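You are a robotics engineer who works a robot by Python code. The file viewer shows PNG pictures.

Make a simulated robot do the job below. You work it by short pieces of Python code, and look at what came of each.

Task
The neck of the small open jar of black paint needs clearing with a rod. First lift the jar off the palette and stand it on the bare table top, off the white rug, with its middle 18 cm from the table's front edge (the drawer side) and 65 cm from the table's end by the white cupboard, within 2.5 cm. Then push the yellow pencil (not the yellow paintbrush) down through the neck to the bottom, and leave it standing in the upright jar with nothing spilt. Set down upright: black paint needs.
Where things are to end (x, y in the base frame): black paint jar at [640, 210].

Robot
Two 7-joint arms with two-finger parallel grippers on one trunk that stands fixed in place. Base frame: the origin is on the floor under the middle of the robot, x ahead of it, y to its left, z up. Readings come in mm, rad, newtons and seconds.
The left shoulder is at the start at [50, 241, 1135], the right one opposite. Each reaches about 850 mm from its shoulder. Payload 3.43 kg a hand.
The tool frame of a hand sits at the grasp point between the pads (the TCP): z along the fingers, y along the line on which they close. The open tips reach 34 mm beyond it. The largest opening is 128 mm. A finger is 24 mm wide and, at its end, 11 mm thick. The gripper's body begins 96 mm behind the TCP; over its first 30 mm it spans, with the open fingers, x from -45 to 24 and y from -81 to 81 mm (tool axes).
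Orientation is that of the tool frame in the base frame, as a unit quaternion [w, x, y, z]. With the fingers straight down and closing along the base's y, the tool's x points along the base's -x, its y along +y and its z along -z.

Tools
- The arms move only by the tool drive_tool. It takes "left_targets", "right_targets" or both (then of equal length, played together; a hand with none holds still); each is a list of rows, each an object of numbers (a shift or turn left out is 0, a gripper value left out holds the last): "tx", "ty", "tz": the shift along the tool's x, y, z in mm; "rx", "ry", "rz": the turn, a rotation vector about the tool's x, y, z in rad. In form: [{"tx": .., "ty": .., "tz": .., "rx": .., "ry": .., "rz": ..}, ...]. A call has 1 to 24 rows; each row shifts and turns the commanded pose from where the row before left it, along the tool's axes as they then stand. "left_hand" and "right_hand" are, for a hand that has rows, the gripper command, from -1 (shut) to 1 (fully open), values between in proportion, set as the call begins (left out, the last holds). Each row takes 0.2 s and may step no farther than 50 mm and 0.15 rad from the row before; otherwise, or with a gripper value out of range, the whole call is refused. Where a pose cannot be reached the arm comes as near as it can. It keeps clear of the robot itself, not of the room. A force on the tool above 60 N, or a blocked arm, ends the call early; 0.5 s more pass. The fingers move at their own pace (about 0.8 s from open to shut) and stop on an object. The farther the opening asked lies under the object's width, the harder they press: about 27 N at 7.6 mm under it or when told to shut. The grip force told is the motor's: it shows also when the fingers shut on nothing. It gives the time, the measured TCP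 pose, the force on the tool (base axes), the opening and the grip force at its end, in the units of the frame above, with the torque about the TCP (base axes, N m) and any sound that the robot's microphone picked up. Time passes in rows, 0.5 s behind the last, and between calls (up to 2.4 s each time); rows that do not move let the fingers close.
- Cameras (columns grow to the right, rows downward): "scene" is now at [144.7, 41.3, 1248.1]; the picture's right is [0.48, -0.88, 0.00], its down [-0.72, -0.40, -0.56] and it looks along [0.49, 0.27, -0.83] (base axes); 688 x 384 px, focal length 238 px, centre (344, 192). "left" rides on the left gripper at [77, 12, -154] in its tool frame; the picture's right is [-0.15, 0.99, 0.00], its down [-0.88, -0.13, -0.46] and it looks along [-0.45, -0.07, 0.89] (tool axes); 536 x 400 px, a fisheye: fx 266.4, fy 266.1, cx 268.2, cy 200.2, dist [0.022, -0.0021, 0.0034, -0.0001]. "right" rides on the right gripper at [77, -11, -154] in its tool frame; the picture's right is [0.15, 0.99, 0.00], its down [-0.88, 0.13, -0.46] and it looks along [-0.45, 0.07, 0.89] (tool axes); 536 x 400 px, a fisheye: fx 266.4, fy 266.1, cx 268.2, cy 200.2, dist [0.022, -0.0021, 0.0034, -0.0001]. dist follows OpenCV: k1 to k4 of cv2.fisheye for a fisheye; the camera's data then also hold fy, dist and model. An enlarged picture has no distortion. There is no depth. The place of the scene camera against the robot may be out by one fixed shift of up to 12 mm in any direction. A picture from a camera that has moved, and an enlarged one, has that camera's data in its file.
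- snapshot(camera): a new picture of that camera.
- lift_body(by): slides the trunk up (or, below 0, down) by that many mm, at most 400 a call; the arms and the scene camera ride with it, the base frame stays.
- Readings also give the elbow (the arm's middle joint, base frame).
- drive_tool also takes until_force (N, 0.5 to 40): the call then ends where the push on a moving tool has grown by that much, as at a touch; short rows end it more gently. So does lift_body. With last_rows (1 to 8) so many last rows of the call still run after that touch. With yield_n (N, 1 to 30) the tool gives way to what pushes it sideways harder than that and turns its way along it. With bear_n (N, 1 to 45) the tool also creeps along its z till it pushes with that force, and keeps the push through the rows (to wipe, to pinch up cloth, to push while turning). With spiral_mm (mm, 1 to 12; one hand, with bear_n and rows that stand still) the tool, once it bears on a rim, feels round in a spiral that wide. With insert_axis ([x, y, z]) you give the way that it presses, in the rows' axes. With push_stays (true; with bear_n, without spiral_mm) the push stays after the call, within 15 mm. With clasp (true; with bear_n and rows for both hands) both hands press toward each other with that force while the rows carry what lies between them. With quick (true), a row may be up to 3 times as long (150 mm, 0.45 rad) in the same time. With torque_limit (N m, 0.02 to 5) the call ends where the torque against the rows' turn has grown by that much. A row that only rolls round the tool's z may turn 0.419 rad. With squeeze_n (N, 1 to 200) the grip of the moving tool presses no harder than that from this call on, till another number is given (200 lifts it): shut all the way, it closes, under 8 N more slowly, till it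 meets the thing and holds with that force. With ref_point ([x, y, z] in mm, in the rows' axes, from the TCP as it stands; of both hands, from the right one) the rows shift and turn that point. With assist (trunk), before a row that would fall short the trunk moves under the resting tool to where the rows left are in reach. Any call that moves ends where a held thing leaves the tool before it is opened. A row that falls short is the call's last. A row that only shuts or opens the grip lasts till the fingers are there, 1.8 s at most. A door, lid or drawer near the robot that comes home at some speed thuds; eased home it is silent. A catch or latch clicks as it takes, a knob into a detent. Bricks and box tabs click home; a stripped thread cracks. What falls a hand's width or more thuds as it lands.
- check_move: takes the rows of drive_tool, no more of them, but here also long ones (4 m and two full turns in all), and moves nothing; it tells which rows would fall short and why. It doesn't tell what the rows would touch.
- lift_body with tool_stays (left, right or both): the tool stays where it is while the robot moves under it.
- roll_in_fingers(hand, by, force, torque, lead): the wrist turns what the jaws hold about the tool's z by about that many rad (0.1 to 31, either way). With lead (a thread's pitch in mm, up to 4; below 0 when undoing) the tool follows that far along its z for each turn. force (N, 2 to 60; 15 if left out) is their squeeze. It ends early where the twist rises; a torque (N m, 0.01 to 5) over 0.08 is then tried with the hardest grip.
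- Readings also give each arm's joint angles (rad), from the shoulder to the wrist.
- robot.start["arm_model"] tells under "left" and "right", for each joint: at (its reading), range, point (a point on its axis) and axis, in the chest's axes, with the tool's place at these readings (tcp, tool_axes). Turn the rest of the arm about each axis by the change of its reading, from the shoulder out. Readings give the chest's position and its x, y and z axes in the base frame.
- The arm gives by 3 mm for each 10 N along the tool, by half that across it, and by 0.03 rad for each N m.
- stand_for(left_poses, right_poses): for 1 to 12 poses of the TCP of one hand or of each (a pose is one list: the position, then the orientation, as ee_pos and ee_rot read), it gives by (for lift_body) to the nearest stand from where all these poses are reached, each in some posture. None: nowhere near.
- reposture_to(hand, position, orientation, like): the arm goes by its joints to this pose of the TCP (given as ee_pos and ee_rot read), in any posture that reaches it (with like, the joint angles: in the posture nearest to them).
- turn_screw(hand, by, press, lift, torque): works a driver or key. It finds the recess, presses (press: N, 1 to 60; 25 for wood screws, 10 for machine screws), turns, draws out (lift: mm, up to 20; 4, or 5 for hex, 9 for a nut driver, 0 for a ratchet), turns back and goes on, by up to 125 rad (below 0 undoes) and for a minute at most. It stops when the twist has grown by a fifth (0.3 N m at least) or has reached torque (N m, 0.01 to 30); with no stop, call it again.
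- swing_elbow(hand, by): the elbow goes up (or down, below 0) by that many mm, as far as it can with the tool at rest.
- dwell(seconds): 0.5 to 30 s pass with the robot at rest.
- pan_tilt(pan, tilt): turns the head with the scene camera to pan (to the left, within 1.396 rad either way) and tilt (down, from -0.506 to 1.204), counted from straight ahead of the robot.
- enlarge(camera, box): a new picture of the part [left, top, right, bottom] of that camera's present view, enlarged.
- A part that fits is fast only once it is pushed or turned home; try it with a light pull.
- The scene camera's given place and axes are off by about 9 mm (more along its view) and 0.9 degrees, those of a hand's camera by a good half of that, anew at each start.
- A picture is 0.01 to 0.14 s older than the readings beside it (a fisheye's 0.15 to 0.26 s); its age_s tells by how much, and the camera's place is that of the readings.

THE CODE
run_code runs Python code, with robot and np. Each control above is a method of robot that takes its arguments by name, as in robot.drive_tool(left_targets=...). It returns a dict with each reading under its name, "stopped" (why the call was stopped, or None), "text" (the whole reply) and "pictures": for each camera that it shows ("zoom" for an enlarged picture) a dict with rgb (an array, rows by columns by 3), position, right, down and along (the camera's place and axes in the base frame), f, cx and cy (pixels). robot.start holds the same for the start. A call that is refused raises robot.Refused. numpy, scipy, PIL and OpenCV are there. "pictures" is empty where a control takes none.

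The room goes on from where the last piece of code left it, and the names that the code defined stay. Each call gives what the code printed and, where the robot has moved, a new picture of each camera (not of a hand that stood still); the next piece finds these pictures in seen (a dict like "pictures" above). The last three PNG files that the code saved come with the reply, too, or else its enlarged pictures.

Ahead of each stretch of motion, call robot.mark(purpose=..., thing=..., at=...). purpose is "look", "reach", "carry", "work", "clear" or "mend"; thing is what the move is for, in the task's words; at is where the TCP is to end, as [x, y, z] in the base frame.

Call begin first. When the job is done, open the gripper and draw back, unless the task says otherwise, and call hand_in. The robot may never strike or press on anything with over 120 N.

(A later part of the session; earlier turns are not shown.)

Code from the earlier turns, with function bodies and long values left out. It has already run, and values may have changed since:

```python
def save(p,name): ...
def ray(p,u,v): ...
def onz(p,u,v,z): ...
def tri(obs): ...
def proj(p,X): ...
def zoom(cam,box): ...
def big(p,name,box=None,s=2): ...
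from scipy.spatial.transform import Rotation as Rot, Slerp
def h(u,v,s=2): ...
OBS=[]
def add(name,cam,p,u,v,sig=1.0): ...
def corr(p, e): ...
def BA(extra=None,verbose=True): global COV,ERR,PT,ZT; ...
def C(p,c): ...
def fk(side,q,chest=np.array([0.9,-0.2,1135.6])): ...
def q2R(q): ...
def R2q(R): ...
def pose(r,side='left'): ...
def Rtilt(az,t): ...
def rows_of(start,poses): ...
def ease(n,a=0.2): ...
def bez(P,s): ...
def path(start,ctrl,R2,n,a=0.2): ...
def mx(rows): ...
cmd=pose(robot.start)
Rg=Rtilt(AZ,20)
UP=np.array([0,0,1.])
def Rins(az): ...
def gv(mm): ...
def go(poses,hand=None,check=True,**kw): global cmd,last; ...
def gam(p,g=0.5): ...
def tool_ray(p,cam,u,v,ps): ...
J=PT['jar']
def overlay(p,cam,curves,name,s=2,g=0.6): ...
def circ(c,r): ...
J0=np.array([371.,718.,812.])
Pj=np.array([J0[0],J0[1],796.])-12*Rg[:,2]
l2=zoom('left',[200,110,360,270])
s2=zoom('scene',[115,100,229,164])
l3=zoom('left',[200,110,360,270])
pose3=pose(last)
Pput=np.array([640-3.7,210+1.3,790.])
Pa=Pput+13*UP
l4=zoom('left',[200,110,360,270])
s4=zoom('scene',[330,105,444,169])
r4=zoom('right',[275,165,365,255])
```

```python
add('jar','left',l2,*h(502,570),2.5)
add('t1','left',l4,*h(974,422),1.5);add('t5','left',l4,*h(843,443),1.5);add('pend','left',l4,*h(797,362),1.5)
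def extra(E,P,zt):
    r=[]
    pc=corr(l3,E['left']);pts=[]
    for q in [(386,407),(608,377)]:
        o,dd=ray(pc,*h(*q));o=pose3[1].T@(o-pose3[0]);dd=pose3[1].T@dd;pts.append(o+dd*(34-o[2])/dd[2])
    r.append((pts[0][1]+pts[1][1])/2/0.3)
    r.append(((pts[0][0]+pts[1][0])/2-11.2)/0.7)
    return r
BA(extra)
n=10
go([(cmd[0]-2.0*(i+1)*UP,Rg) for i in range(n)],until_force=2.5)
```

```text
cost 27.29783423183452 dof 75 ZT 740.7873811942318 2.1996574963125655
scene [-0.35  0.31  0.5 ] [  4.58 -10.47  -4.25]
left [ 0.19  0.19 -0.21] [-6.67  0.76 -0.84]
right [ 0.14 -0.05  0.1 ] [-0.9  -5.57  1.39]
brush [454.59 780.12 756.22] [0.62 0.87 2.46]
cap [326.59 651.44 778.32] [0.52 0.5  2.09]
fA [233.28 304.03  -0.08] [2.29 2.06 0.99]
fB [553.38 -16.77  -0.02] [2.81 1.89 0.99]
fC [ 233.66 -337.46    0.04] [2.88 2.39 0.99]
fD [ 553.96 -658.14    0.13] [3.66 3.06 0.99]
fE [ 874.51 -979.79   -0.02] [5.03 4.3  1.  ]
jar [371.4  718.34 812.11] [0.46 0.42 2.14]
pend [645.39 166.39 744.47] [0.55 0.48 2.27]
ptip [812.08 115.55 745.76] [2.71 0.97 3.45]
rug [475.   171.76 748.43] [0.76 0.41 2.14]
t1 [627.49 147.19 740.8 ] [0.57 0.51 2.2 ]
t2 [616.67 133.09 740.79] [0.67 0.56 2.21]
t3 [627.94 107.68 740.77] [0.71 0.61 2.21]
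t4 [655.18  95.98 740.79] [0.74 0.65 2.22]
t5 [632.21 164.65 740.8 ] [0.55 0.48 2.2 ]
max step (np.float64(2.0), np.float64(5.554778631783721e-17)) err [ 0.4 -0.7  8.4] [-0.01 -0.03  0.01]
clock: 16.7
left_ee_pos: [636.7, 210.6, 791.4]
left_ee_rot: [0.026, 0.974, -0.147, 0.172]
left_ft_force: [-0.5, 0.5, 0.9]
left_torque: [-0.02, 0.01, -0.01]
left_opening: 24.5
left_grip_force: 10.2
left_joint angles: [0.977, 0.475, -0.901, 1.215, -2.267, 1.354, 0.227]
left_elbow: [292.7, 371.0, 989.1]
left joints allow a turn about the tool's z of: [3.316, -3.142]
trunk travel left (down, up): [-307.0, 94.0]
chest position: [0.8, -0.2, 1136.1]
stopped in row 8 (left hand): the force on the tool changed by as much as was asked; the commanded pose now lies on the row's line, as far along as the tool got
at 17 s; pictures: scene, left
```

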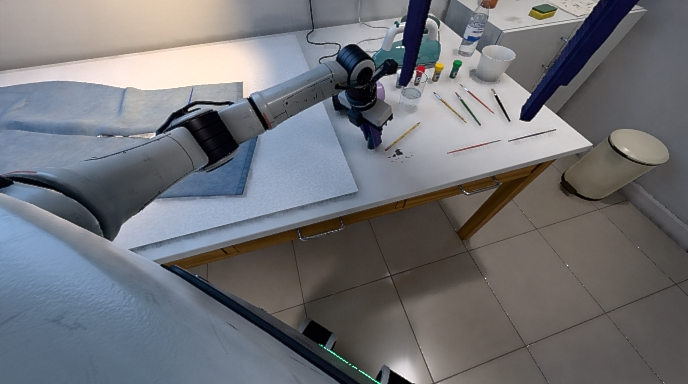

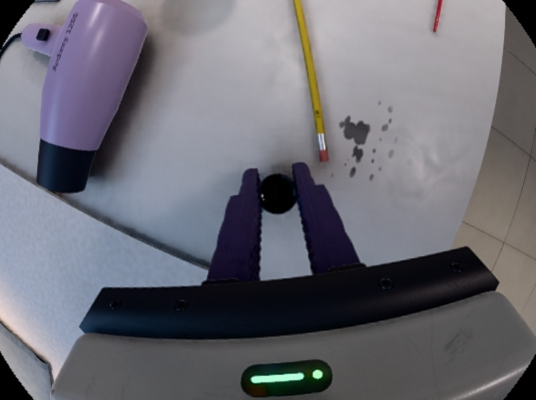

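```python
pose_put=pose(last)
cmd=(np.array([Pa[0],Pa[1],pose_put[0][2]]),Rg)
robot.mark(purpose='clear',thing='jar of black paint',at=[float(x) for x in cmd[0]])
go([cmd],hand=gv(42),check=False)
pose5=pose(last)
l5=zoom('left',[240,60,400,220]);l5b=zoom('left',[250,0,370,120]);s5=zoom('scene',[330,105,444,169])
big(gam(l5,.7),'a.png');big(gam(l5b,.7),'b.png');big(gam(s5,.7),'c.png')
```

```text
max step (np.float64(0.0), np.float64(0.0)) err [ 0.3 -0.7 -0.1] [-0.01 -0.03  0.01]
clock: 17.3
left_ee_pos: [636.6, 210.6, 791.3]
left_ee_rot: [0.026, 0.974, -0.147, 0.172]
left_ft_force: [-0.2, -0.1, 0.4]
left_mean force: [-0.21, -0.08, 0.31]
left_torque: [0.02, 0.01, 0.01]
left_opening: 42.4
left_grip_force: 0.1
left_joint angles: [0.977, 0.475, -0.901, 1.215, -2.267, 1.354, 0.227]
left_elbow: [292.7, 371.0, 989.1]
left joints allow a turn about the tool's z of: [3.316, -3.142]
trunk travel left (down, up): [-307.0, 94.0]
chest position: [0.9, -0.2, 1136.1]
at 17 s; pictures: scene, left, a.png, b.png, c.png
```

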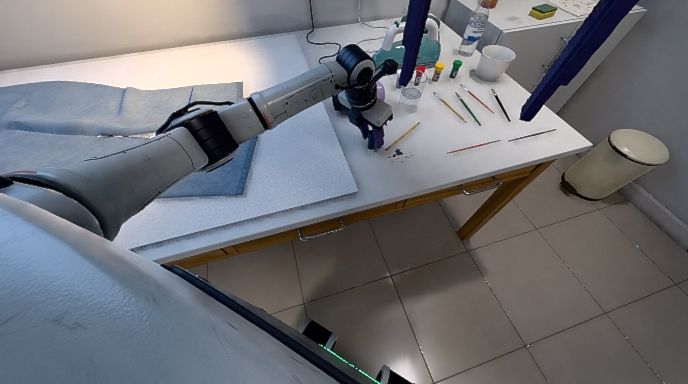

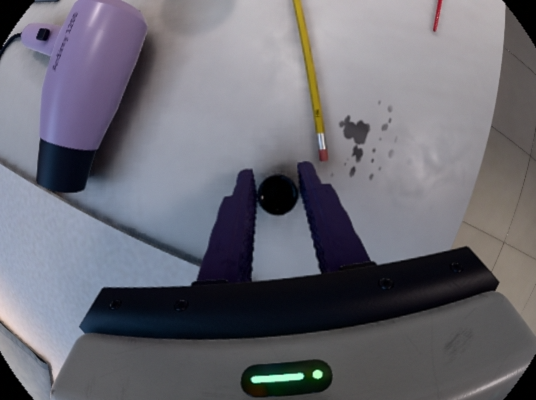

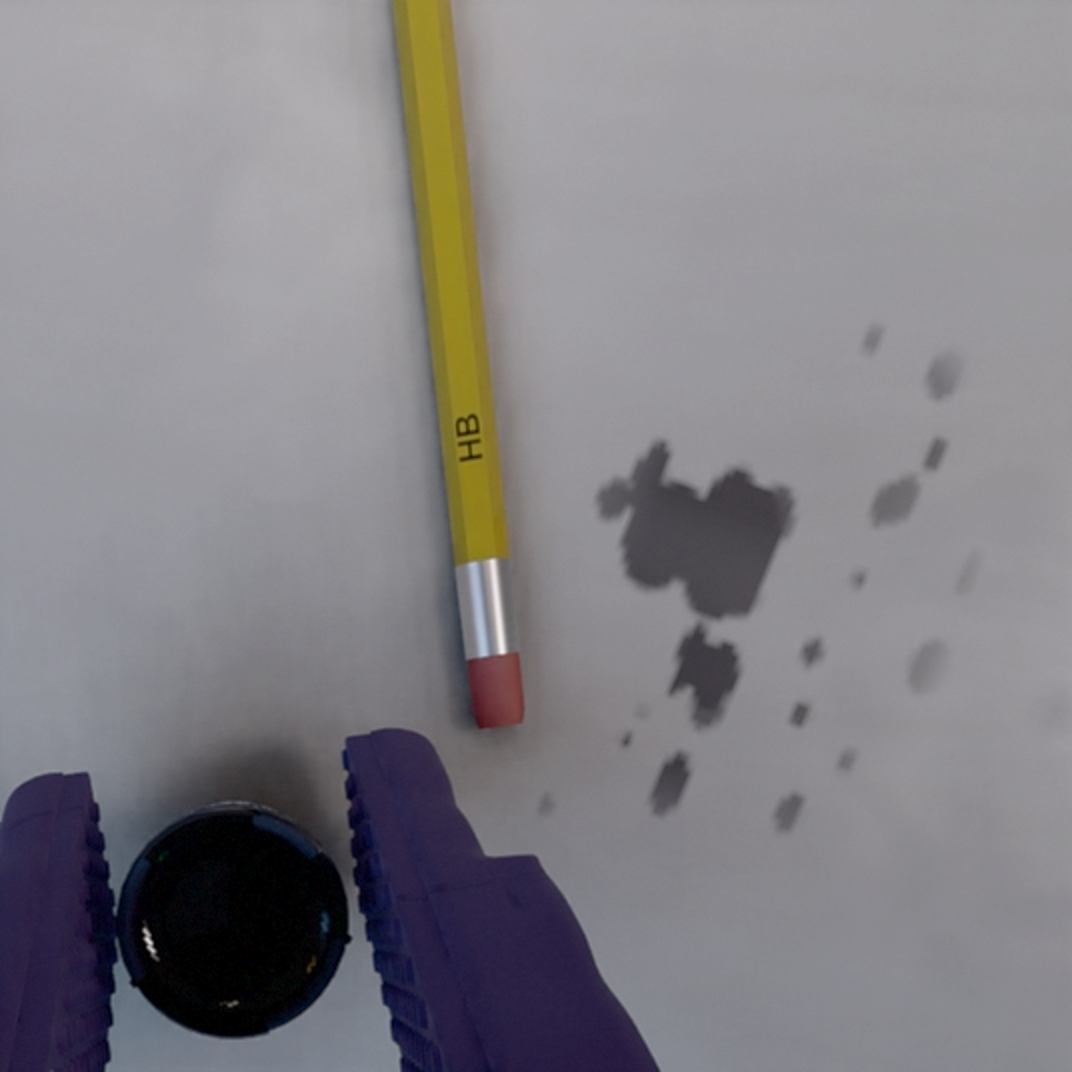

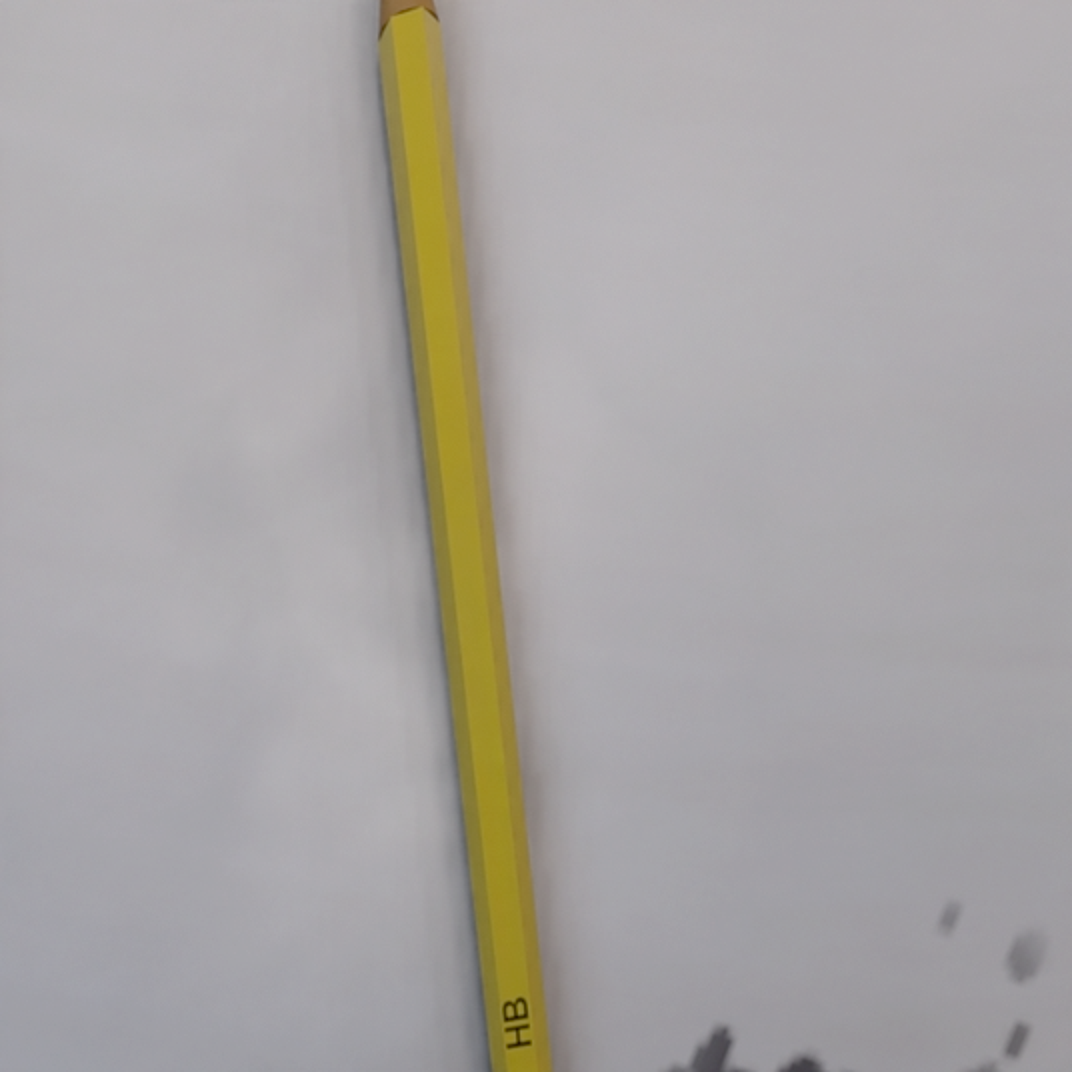

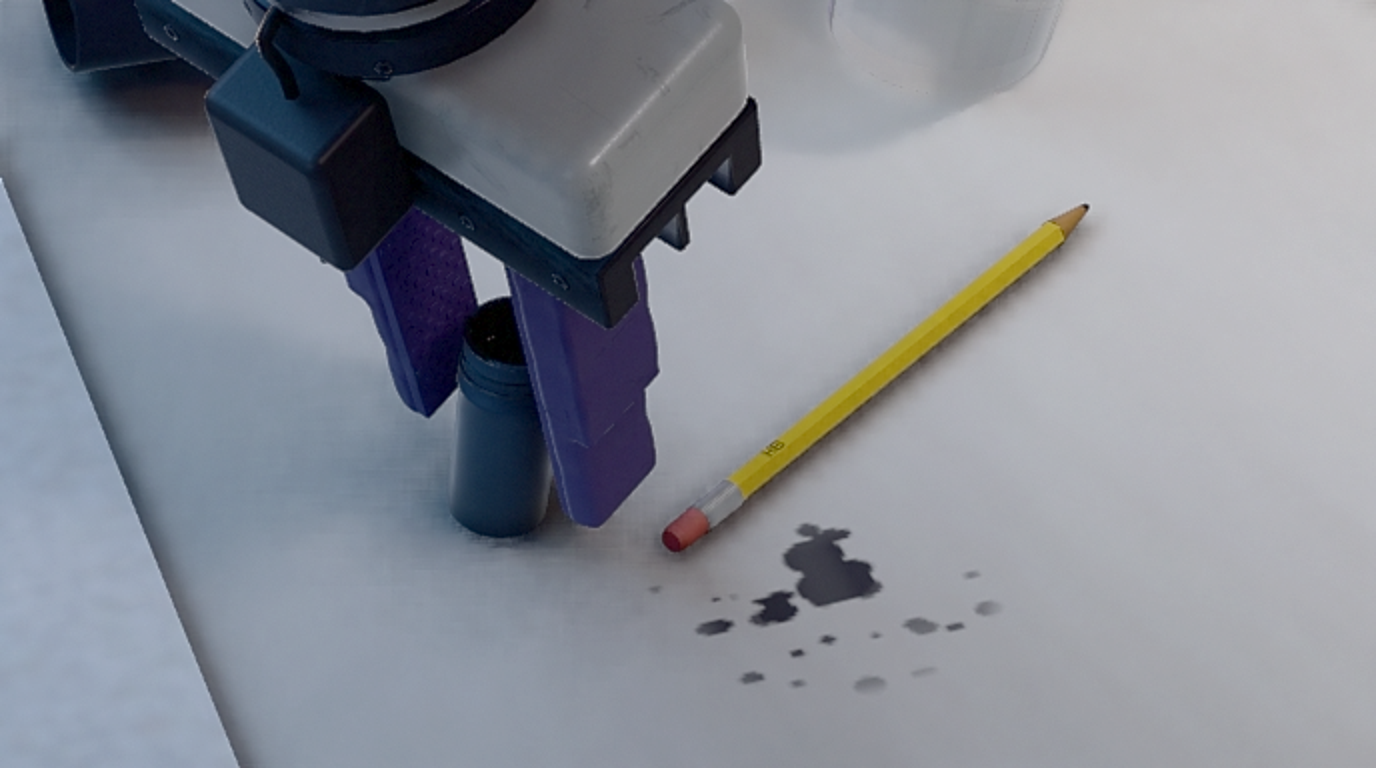

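```python
for n_,q in [('t1',(670,784)),('t2',(789,812)),('t3',(928,666)),('t4',(935,454)),('t5',(545,803)),('pend',(500,726))]: add(n_,'left',l5,*h(*q),1.5)
add('mouth','left',l5,*h(233,923),1.5);add('mouth','scene',s5,*h(510,331),3)
BA(extra,verbose=False);print(ZT,np.sqrt(COV[18,18]),PT['mouth'],PT['pend'],PT['ptip'])
zp=ZT+3.6
E=onz(C(l5,'left'),*h(500,726),zp);F=onz(C(l5b,'left'),*h(409,25),zp);G=onz(C(l5,'left'),*h(422,2),zp)
T=onz(C(s5,'scene'),*h(1089,205),zp)
print(E,F,G,T,'len',np.linalg.norm(T-E),'dia',np.linalg.norm(onz(C(l5,'left'),*h(455,562),zp)-onz(C(l5,'left'),*h(509,557),zp)))
AZ=np.degrees(np.arctan2(*(F-E)[1::-1]));d=(F-E)/np.linalg.norm(F-E);nn=np.cross(UP,d);print(AZ)
JM=np.array([PT['mouth'][0],PT['mouth'][1],ZT+56.6]);print('jar s,n',(JM-E)@d,(JM-E)@nn)
def finger_pts(op):
    P=[]
    for sg in(-1,1):
        for z in np.linspace(-96,34,27):
            th=11 if z>10 else 22
            for x in(-12,0,12):
                for y in np.linspace(0,th,4): P.append([x,sg*(op/2+y),z])
    return np.array(P)
def jar_clear(P):
    r=np.linalg.norm(P[:,:2]-JM[:2],axis=1)-13;dz=P[:,2]-JM[2]
    return np.min(np.where((r>0)&(dz>0),np.hypot(r,dz),np.maximum(r,dz)))
for tl in (14,17,20):
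    Rp=Rtilt(AZ,tl);Gp=E+50*d;Gp[2]=ZT+0.5
    Ppen=Gp-Rp@np.array([-12,0,34.])
    print(tl,Ppen,'wrist dist',np.linalg.norm(Ppen-236*Rp[:,2]-[50.9,241,1136]))
    pre=Ppen+12*UP
    ps=path(cmd,[cmd[0]+40*d+25*UP,cmd[0]+75*d+25*UP,pre+35*UP,pre],Rp,9,a=0.3)
    print([round(jar_clear(p+finger_pts(42)@R.T),1) for p,R in ps+[(Ppen,Rp)]])
    print(robot.check_move(left_targets=rows_of(cmd,ps+[(Ppen-3*UP,Rp)]))['text'])
```

```text
740.1346538048499 2.015050492523741 [638.38 210.69 796.19] [644.26 166.45 743.27] [810.29 115.21 744.48]
[643.45 166.85 743.73] [795.47 119.72 743.73] [736.95 137.85 743.73] [810.77 114.89 743.73] len 175.20224711460912 dia 7.573540351831808
-17.222468757104124
jar s,n -17.825182263235128 40.37029282441086
14 [694.47 151.03 776.53] wrist dist 607.7265112655808
[np.float64(8.0), np.float64(7.9), np.float64(12.0), np.float64(23.9), np.float64(36.8), np.float64(45.6), np.float64(45.5), np.float64(43.4), np.float64(42.6), np.float64(39.8)]
every row is in reach
17 [692.67 151.59 776.66] wrist dist 595.1860150122056
[np.float64(8.0), np.float64(7.9), np.float64(11.9), np.float64(23.7), np.float64(36.4), np.float64(44.5), np.float64(43.3), np.float64(40.6), np.float64(39.6), np.float64(36.1)]
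every row is in reach
20 [690.87 152.15 776.69] wrist dist 583.064676915985
[np.float64(8.0), np.float64(7.9), np.float64(11.8), np.float64(23.4), np.float64(36.0), np.float64(43.3), np.float64(41.1), np.float64(37.7), np.float64(36.5), np.float64(32.4)]
every row is in reach
at 17 s; pictures: scene
```

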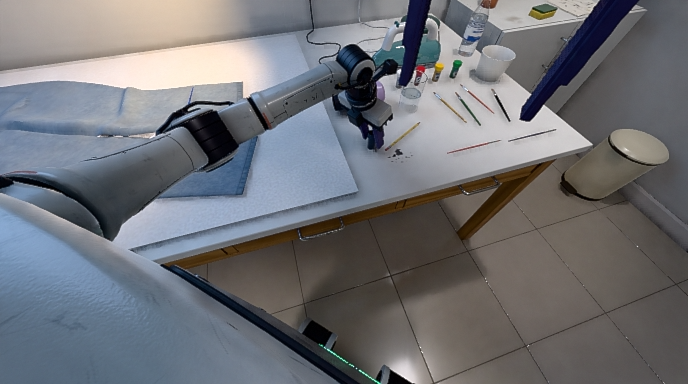

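```python
TL=18
Rp=Rtilt(AZ,TL);Gp=E+50*d;Gp[2]=ZT+0.5
Ppen=Gp-Rp@np.array([-12,0,34.])+np.array([-0.2,0.7,0])
pre=Ppen+7*UP
robot.mark(purpose='reach',thing='yellow pencil',at=[float(x) for x in Ppen])
ps=path(cmd,[cmd[0]+40*d+15*UP,cmd[0]+70*d+15*UP,pre+30*UP,pre],Rp,9,a=0.3)
print([round(float(jar_clear(p+finger_pts(42)@R.T)),1) for p,R in ps],[round(float((p+finger_pts(42)@R.T)[:,2].min()-ZT),1) for p,R in ps],[round(float((p-E)@nn),1) for p,R in ps])
go(ps)
go([(cmd[0]-1.2*(i+1)*UP,Rp) for i in range(10)],until_force=2.5)
pose6=pose(last)
l6=zoom('left',[200,110,360,270]);s6=zoom('scene',[340,105,454,169]);r6=zoom('right',[265,175,355,265])
big(gam(l6,.7),'a.png');big(gam(s6,.7),'b.png');big(gam(r6,.7),'c.png')
print('low corner',pose6[0]+pose6[1]@[-12,0,34])
```

```text
[8.0, 7.9, 10.9, 20.8, 31.7, 39.7, 40.0, 37.6, 36.7] [16.3, 19.3, 23.6, 27.3, 29.6, 28.1, 19.3, 10.6, 7.5] [40.3, 40.3, 39.5, 36.5, 28.9, 15.7, 3.7, 0.8, 0.6]
max step (np.float64(16.717188912091153), np.float64(0.005513387066848541)) err [-0.47  0.12  0.12] [-0.29  0.13  0.06]
clock: 19.8
left_ee_pos: [691.4, 152.6, 783.8]
left_ee_rot: [0.026, 0.977, -0.147, 0.154]
left_ft_force: [0.4, -0.1, 0.4]
left_torque: [-0.01, 0.02, -0.04]
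left_opening: 42.4
left_grip_force: 0.1
left_joint angles: [1.161, 0.157, -0.948, 0.672, -2.269, 1.25, 0.091]
left_elbow: [337.5, 274.6, 1022.5]
left joints allow a turn about the tool's z of: [3.142, -2.967]
trunk travel left (down, up): [-307.0, 94.0]
chest position: [0.9, -0.2, 1136.1]
max step (np.float64(1.2000000000000457), np.float64(2.342018845708749e-17)) err [-1.67 -1.18  4.52] [-0.29  0.13  0.06]
clock: 22.1
left_ee_pos: [690.2, 151.3, 776.2]
left_ee_rot: [0.026, 0.977, -0.147, 0.154]
left_ft_force: [0.2, 0.8, 0.4]
left_torque: [0.01, 0.01, 0.05]
left_opening: 42.5
left_grip_force: 0.3
left_joint angles: [1.155, 0.147, -0.951, 0.648, -2.269, 1.229, 0.082]
left_elbow: [336.9, 271.8, 1020.6]
left joints allow a turn about the tool's z of: [3.142, -2.967]
trunk travel left (down, up): [-307.0, 94.0]
chest position: [0.9, -0.2, 1136.1]
stopped in row 9 (left hand): the force on the tool changed by as much as was asked; the commanded pose now lies on the row's line, as far along as the tool got
low corner [689.25 151.38 740.16]
at 22 s; pictures: scene, left, a.png, b.png, c.png
```

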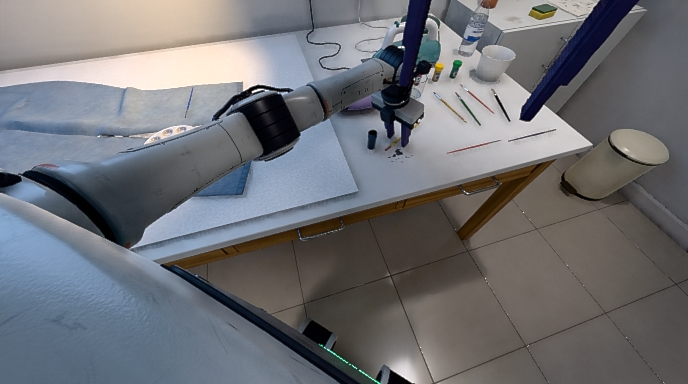

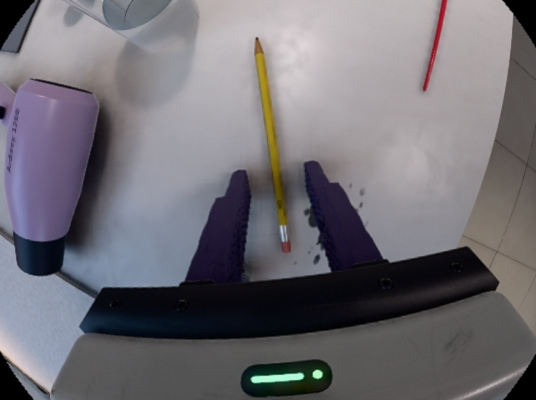

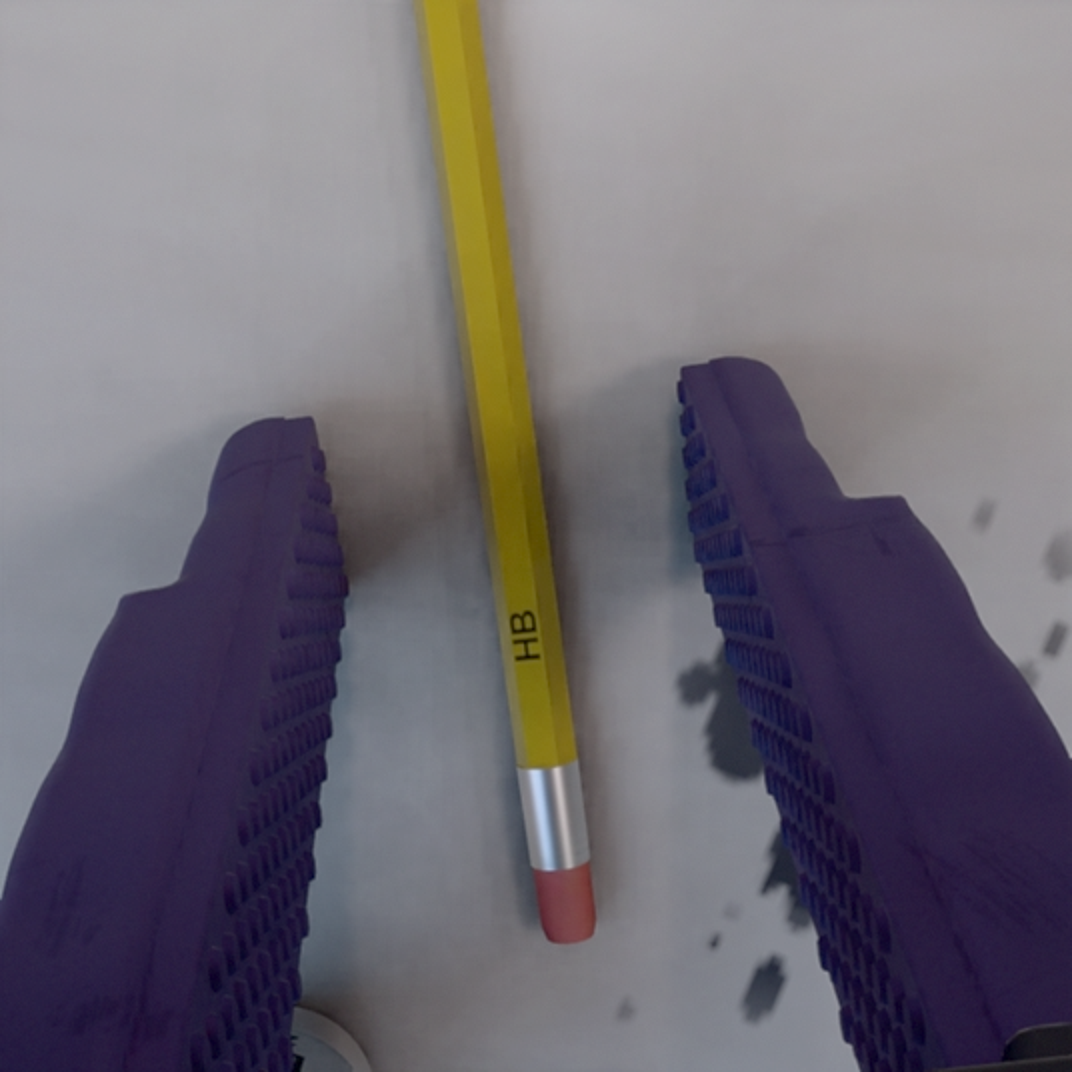

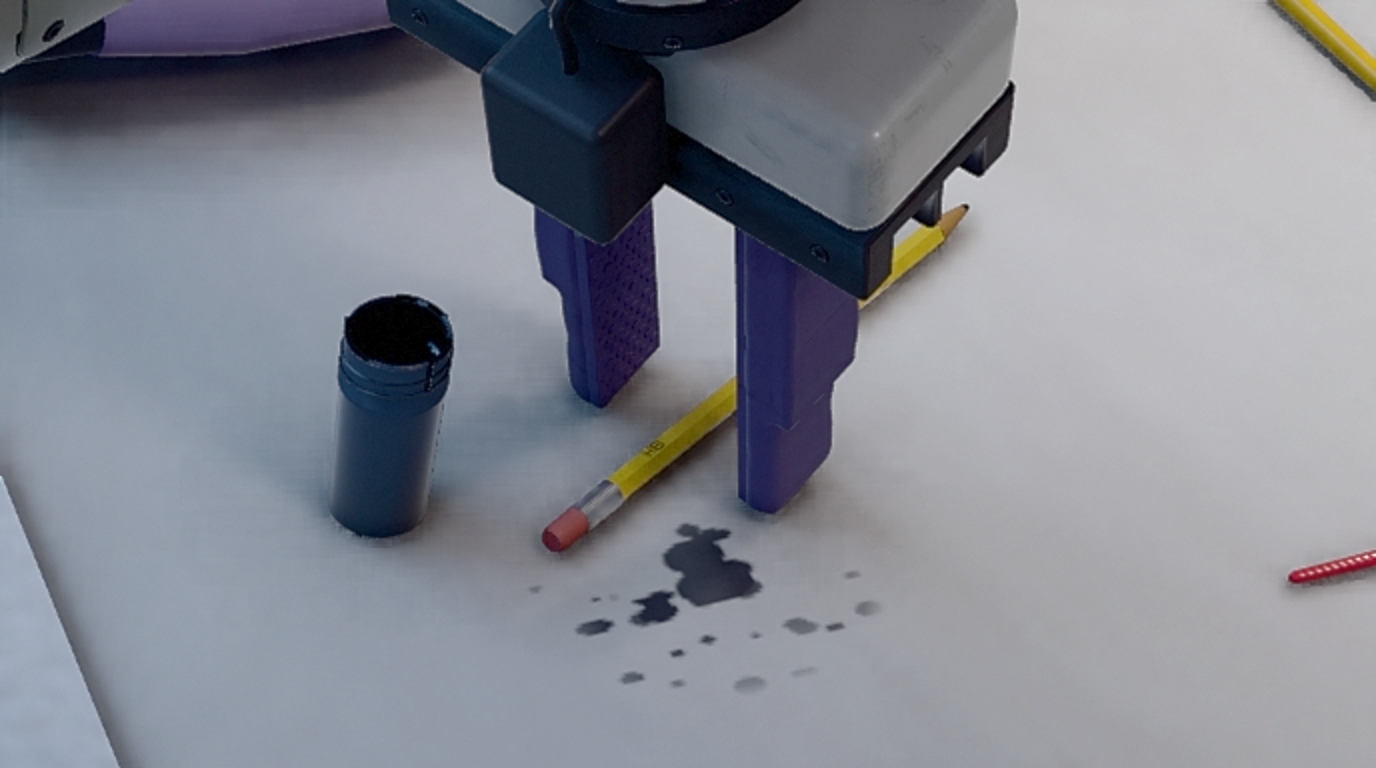

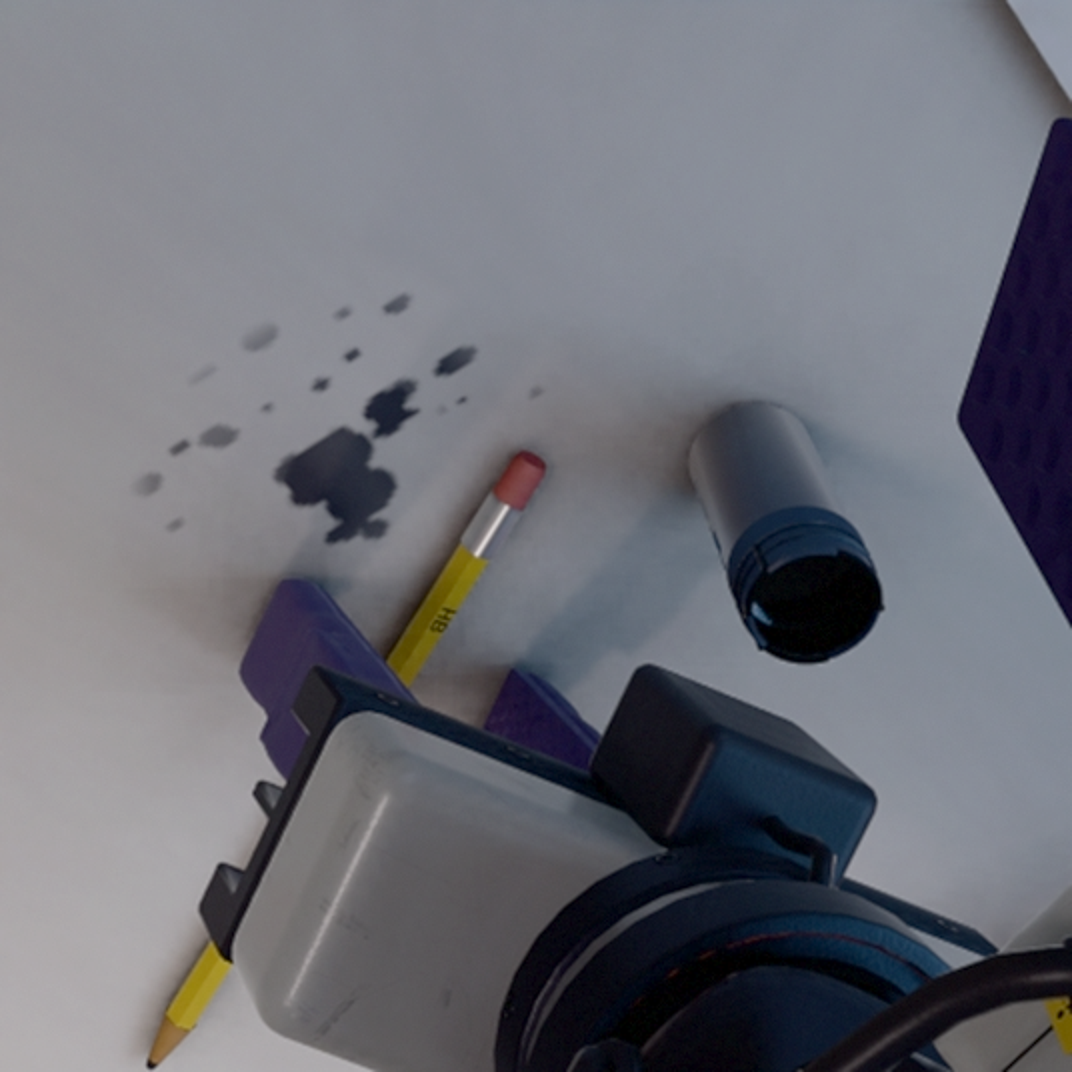

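```python
cmd=(np.array([pre[0],pre[1],pose6[0][2]]),Rp)
go([cmd],hand=-1,check=False,squeeze_n=25)
pose7=pose(last)
l7=zoom('left',[150,20,400,270]);s7=zoom('scene',[340,105,454,169])
big(gam(l7,.7),'a.png');big(gam(s7,.7),'b.png')
```

```text
max step (np.float64(0.0), np.float64(0.0)) err [-1.77 -1.28 -0.1 ] [-0.29  0.13  0.06]
clock: 23.1
left_ee_pos: [690.1, 151.2, 776.1]
left_ee_rot: [0.026, 0.977, -0.147, 0.154]
left_ft_force: [-0.2, 0.5, 1.5]
left_mean force: [0.18, -0.14, 0.02]
left_torque: [0.01, -0.03, 0.03]
left_opening: 6.5
left_grip_force: 26.8
left_joint angles: [1.154, 0.147, -0.951, 0.648, -2.269, 1.229, 0.082]
left_elbow: [337.1, 272.1, 1018.5]
left joints allow a turn about the tool's z of: [3.142, -2.967]
trunk travel left (down, up): [-307.0, 94.0]
chest position: [0.9, -0.2, 1136.1]
at 23 s; pictures: scene, left, a.png, b.png
```

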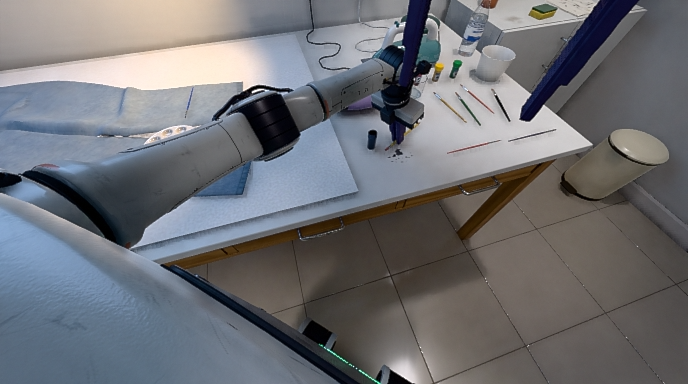

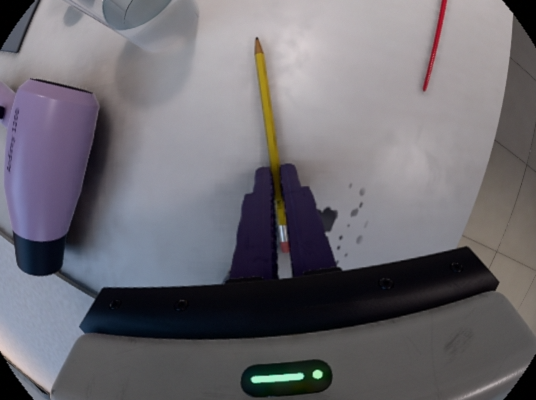

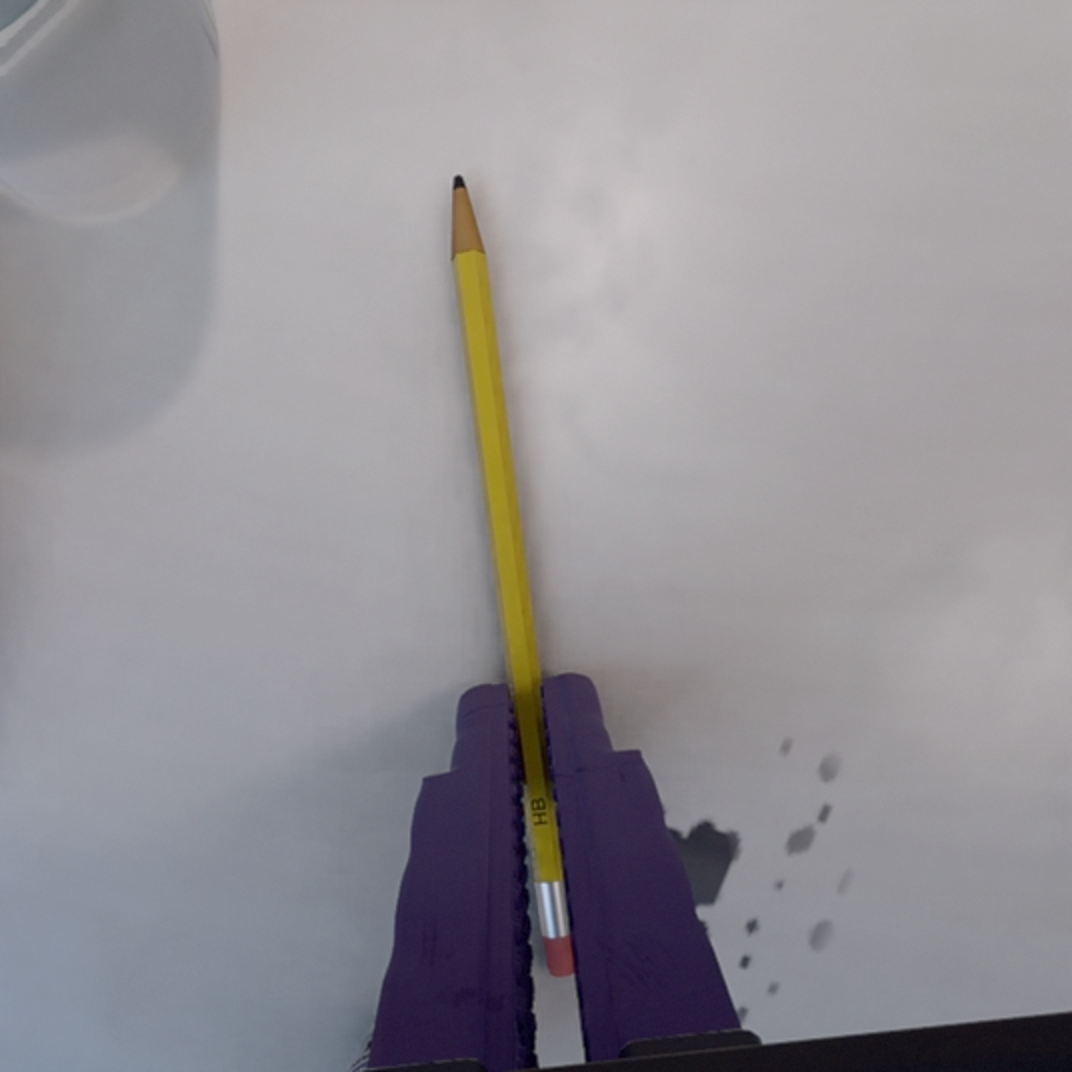

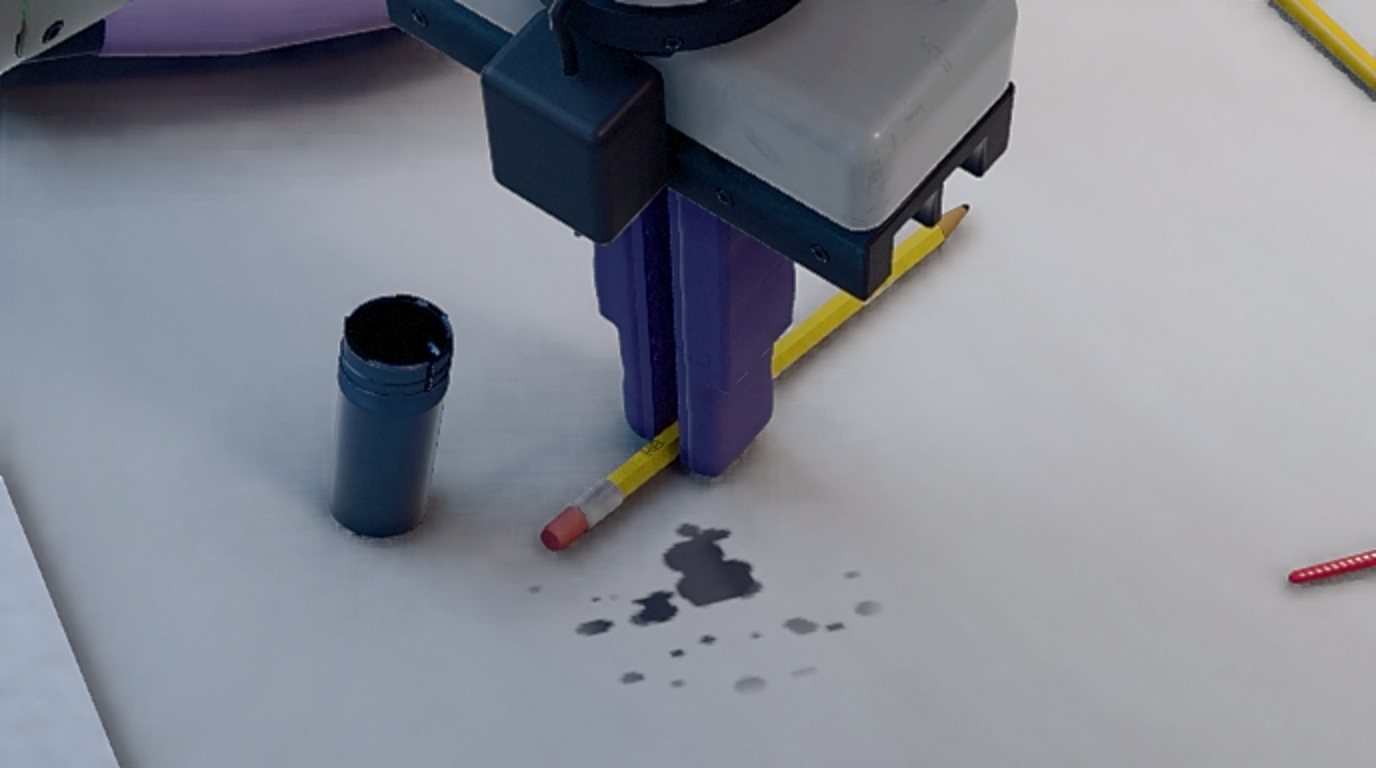

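```python
OBS[:]=[o for o in OBS if not(o[0]=='mouth' and o[1]=='scene')]
add('mouth','scene',s6,*h(398,333),1.5);add('mouth','right',r6,*h(815,604),1.5)
add('ptip','left',l7,*h(458,176),1.0)
for n_,q in [('t1',(766,987)),('t5',(625,1010)),('pend',(570,940))]: add(n_,'left',l6,*h(*q),1.5)
def extra2(E_,P,zt): return extra(E_,P,zt)+[(zt-740.2)/0.4]
BA(extra2,verbose=False);print(ZT,PT['mouth'],PT['pend'],PT['ptip'])
JM=PT['mouth'].copy()
tipT=pose7[1].T@(onz(C(l7,'left'),*h(458,176),ZT+3.7)-pose7[0]);endT=pose7[1].T@(onz(C(l7,'left'),*h(562,974),ZT+3.7)-pose7[0])
print(tipT,endT,np.linalg.norm(tipT-endT))
axT=(tipT-endT)/np.linalg.norm(tipT-endT)
def Rins(az):
    R=Rtilt(az+180,TL-90);a=R@axT;v=np.cross(a,-UP)
    return Rot.from_rotvec(v).as_matrix()@R
def sm(s): s=np.clip(s,0,1);return s*s*(3-2*s)
def lift_path(az,n=24):
    Ri=Rins(az);Pi=JM+18*UP-Ri@tipT
    sl=Slerp([0,1],Rot.from_matrix([cmd[1],Ri]))
    rs=np.r_[0,0,ease(n-2,0.2)];out=[]
    for s,r in zip(ease(n,0.22),rs):
        out.append((bez([cmd[0],cmd[0]+130*UP,Pi+[-10,-70,40],Pi+[0,-10,40],Pi],s),sl(min(r,1)).as_matrix()))
    return out
for az in(-45,-55):
    ps=lift_path(az);print(az,mx(rows_of(cmd,ps)),robot.check_move(left_targets=rows_of(cmd,ps))['text'])
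    for p,R in ps[1::2]:
        pen=np.array([p+R@(endT+(tipT-endT)*s) for s in np.linspace(0,1,30)]);w=p-236*R[:,2]
        print(p.round(),'tip',pen[-1].round(),'cam',(p+R@[77,12,-154]).round(),'wrist',w.round(),round(np.linalg.norm(w-[51,241,1136])),'jar',round(jar_clear(pen)))
```

```text
740.2081634461038 [638.61 210.58 796.46] [644.27 166.27 743.73] [811.71 114.41 744.32]
[111.5   -0.52  69.99] [-56.04  -1.62  15.66] 176.12785274850407
-45 (np.float64(22.978533548386384), np.float64(0.1590435125204803)) every row is in reach
[692. 153. 787.] tip [814. 115. 754.] cam [713. 133. 957.] wrist [ 622.  174. 1011.] 588 jar 30
[689. 153. 816.] tip [812. 120. 782.] cam [715. 143. 986.] wrist [ 624.  181. 1041.] 584 jar 33
[679. 155. 859.] tip [803. 137. 818.] cam [ 719.  173. 1026.] wrist [ 627.  205. 1083.] 579 jar 54
[665. 161. 897.] tip [785. 160. 844.] cam [ 715.  220. 1051.] wrist [ 624.  243. 1114.] 574 jar 88
[650. 169. 927.] tip [762. 182. 858.] cam [ 700.  267. 1059.] wrist [ 612.  284. 1129.] 563 jar 105
[637. 180. 948.] tip [735. 202. 863.] cam [ 675.  311. 1053.] wrist [ 593.  324. 1130.] 548 jar 103
[626. 193. 961.] tip [709. 217. 861.] cam [ 643.  348. 1034.] wrist [ 568.  359. 1118.] 531 jar 86
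[620. 207. 965.] tip [685. 226. 853.] cam [ 608.  374. 1007.] wrist [ 541.  385. 1097.] 512 jar 67
[617. 220. 962.] tip [665. 229. 840.] cam [571. 385. 975.] wrist [ 512.  401. 1070.] 493 jar 47
[617. 229. 953.] tip [649. 223. 826.] cam [535. 381. 942.] wrist [ 483.  404. 1040.] 472 jar 30
[617. 233. 945.] tip [641. 214. 817.] cam [512. 369. 922.] wrist [ 464.  397. 1021.] 457 jar 21
[617. 234. 942.] tip [639. 211. 814.] cam [505. 363. 916.] wrist [ 458.  393. 1015.] 451 jar 18
-55 (np.float64(22.919469854692267), np.float64(0.152192610754497)) every row is in reach
[692. 153. 787.] tip [814. 115. 754.] cam [713. 133. 957.] wrist [ 622.  174. 1011.] 588 jar 30
[689. 153. 816.] tip [812. 120. 782.] cam [716. 142. 986.] wrist [ 625.  181. 1042.] 585 jar 32
[680. 156. 859.] tip [803. 136. 817.] cam [ 722.  170. 1026.] wrist [ 631.  203. 1085.] 583 jar 53
[666. 162. 897.] tip [786. 159. 841.] cam [ 722.  215. 1051.] wrist [ 633.  240. 1117.] 583 jar 87
[652. 171. 927.] tip [762. 180. 855.] cam [ 712.  262. 1060.] wrist [ 627.  281. 1134.] 578 jar 103
[640. 182. 948.] tip [736. 199. 860.] cam [ 692.  307. 1055.] wrist [ 614.  323. 1136.] 569 jar 101
[630. 196. 961.] tip [710. 214. 858.] cam [ 665.  346. 1037.] wrist [ 596.  362. 1125.] 558 jar 85
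[624. 210. 965.] tip [687. 224. 850.] cam [ 634.  376. 1010.] wrist [ 573.  394. 1104.] 544 jar 65
[621. 223. 962.] tip [666. 227. 839.] cam [600. 393. 978.] wrist [ 547.  416. 1075.] 529 jar 46
[621. 233. 953.] tip [650. 222. 825.] cam [565. 396. 944.] wrist [ 519.  426. 1043.] 512 jar 29
[621. 237. 945.] tip [641. 214. 817.] cam [541. 388. 923.] wrist [ 499.  424. 1022.] 498 jar 21
[621. 238. 942.] tip [639. 211. 814.] cam [533. 384. 916.] wrist [ 493.  422. 1015.] 493 jar 18
at 23 s; pictures: scene
```

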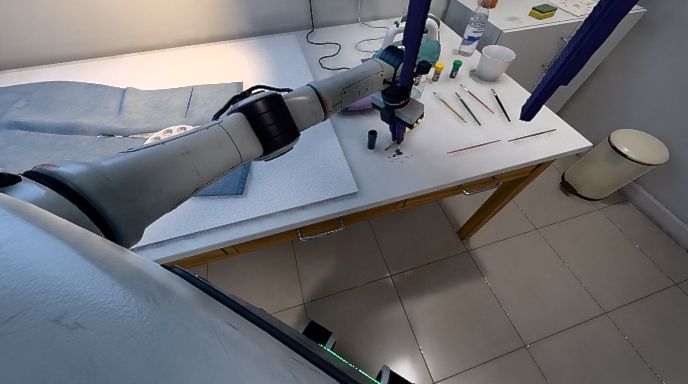

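```python
def lift_path(az,n=24):
    Ri=Rins(az);Pi=JM+16*UP-Ri@tipT
    sl=Slerp([0,1],Rot.from_matrix([cmd[1],Ri]))
    rs=np.r_[0,ease(n-1,0.19)];out=[]
    for s,r in zip(ease(n,0.2),rs):
        out.append((bez([cmd[0],cmd[0]+130*UP,Pi+[-10,-75,40],Pi+[0,-15,40],Pi],s),sl(min(r,1)).as_matrix()))
    return out
ps=lift_path(-55)
t=robot.check_move(left_targets=rows_of(cmd,ps[1::2]+[(ps[-1][0]-75*UP,ps[-1][1])]))['text'];print(t,mx(rows_of(cmd,ps)))
assert 'every row' in t
robot.mark(purpose='carry',thing='yellow pencil',at=[float(x) for x in ps[-1][0]])
go(ps)
pose8=pose(last)
l8=zoom('left',[205,0,305,100]);s8=zoom('scene',[320,95,434,159]);r8=zoom('right',[295,190,385,280])
big(gam(l8,.7),'a.png');big(gam(s8,.7),'b.png');big(gam(r8,.7),'c.png')
```

```text
every row is in reach (np.float64(22.009196988582406), np.float64(0.14383351156061278))
max step (np.float64(22.009196988582406), np.float64(0.14383351156061278)) err [-0.73  0.2   0.6 ] [-0.   -0.19  0.07]
clock: 28.1
left_ee_pos: [620.5, 237.9, 940.7]
left_ee_rot: [0.522, 0.372, 0.718, -0.273]
left_ft_force: [0.0, -0.2, 0.1]
left_torque: [0.03, 0.01, 0.01]
left_opening: 6.5
left_grip_force: 27.5
left_joint angles: [0.55, 0.475, 0.021, 1.395, -1.651, 1.262, 2.138]
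left_elbow: [211.2, 383.0, 910.4]
left joints allow a turn about the tool's z of: [5.061, -0.873]
trunk travel left (down, up): [-307.0, 94.0]
chest position: [-0.4, 0.4, 1136.6]
at 28 s; pictures: scene, left, a.png, b.png, c.png
```

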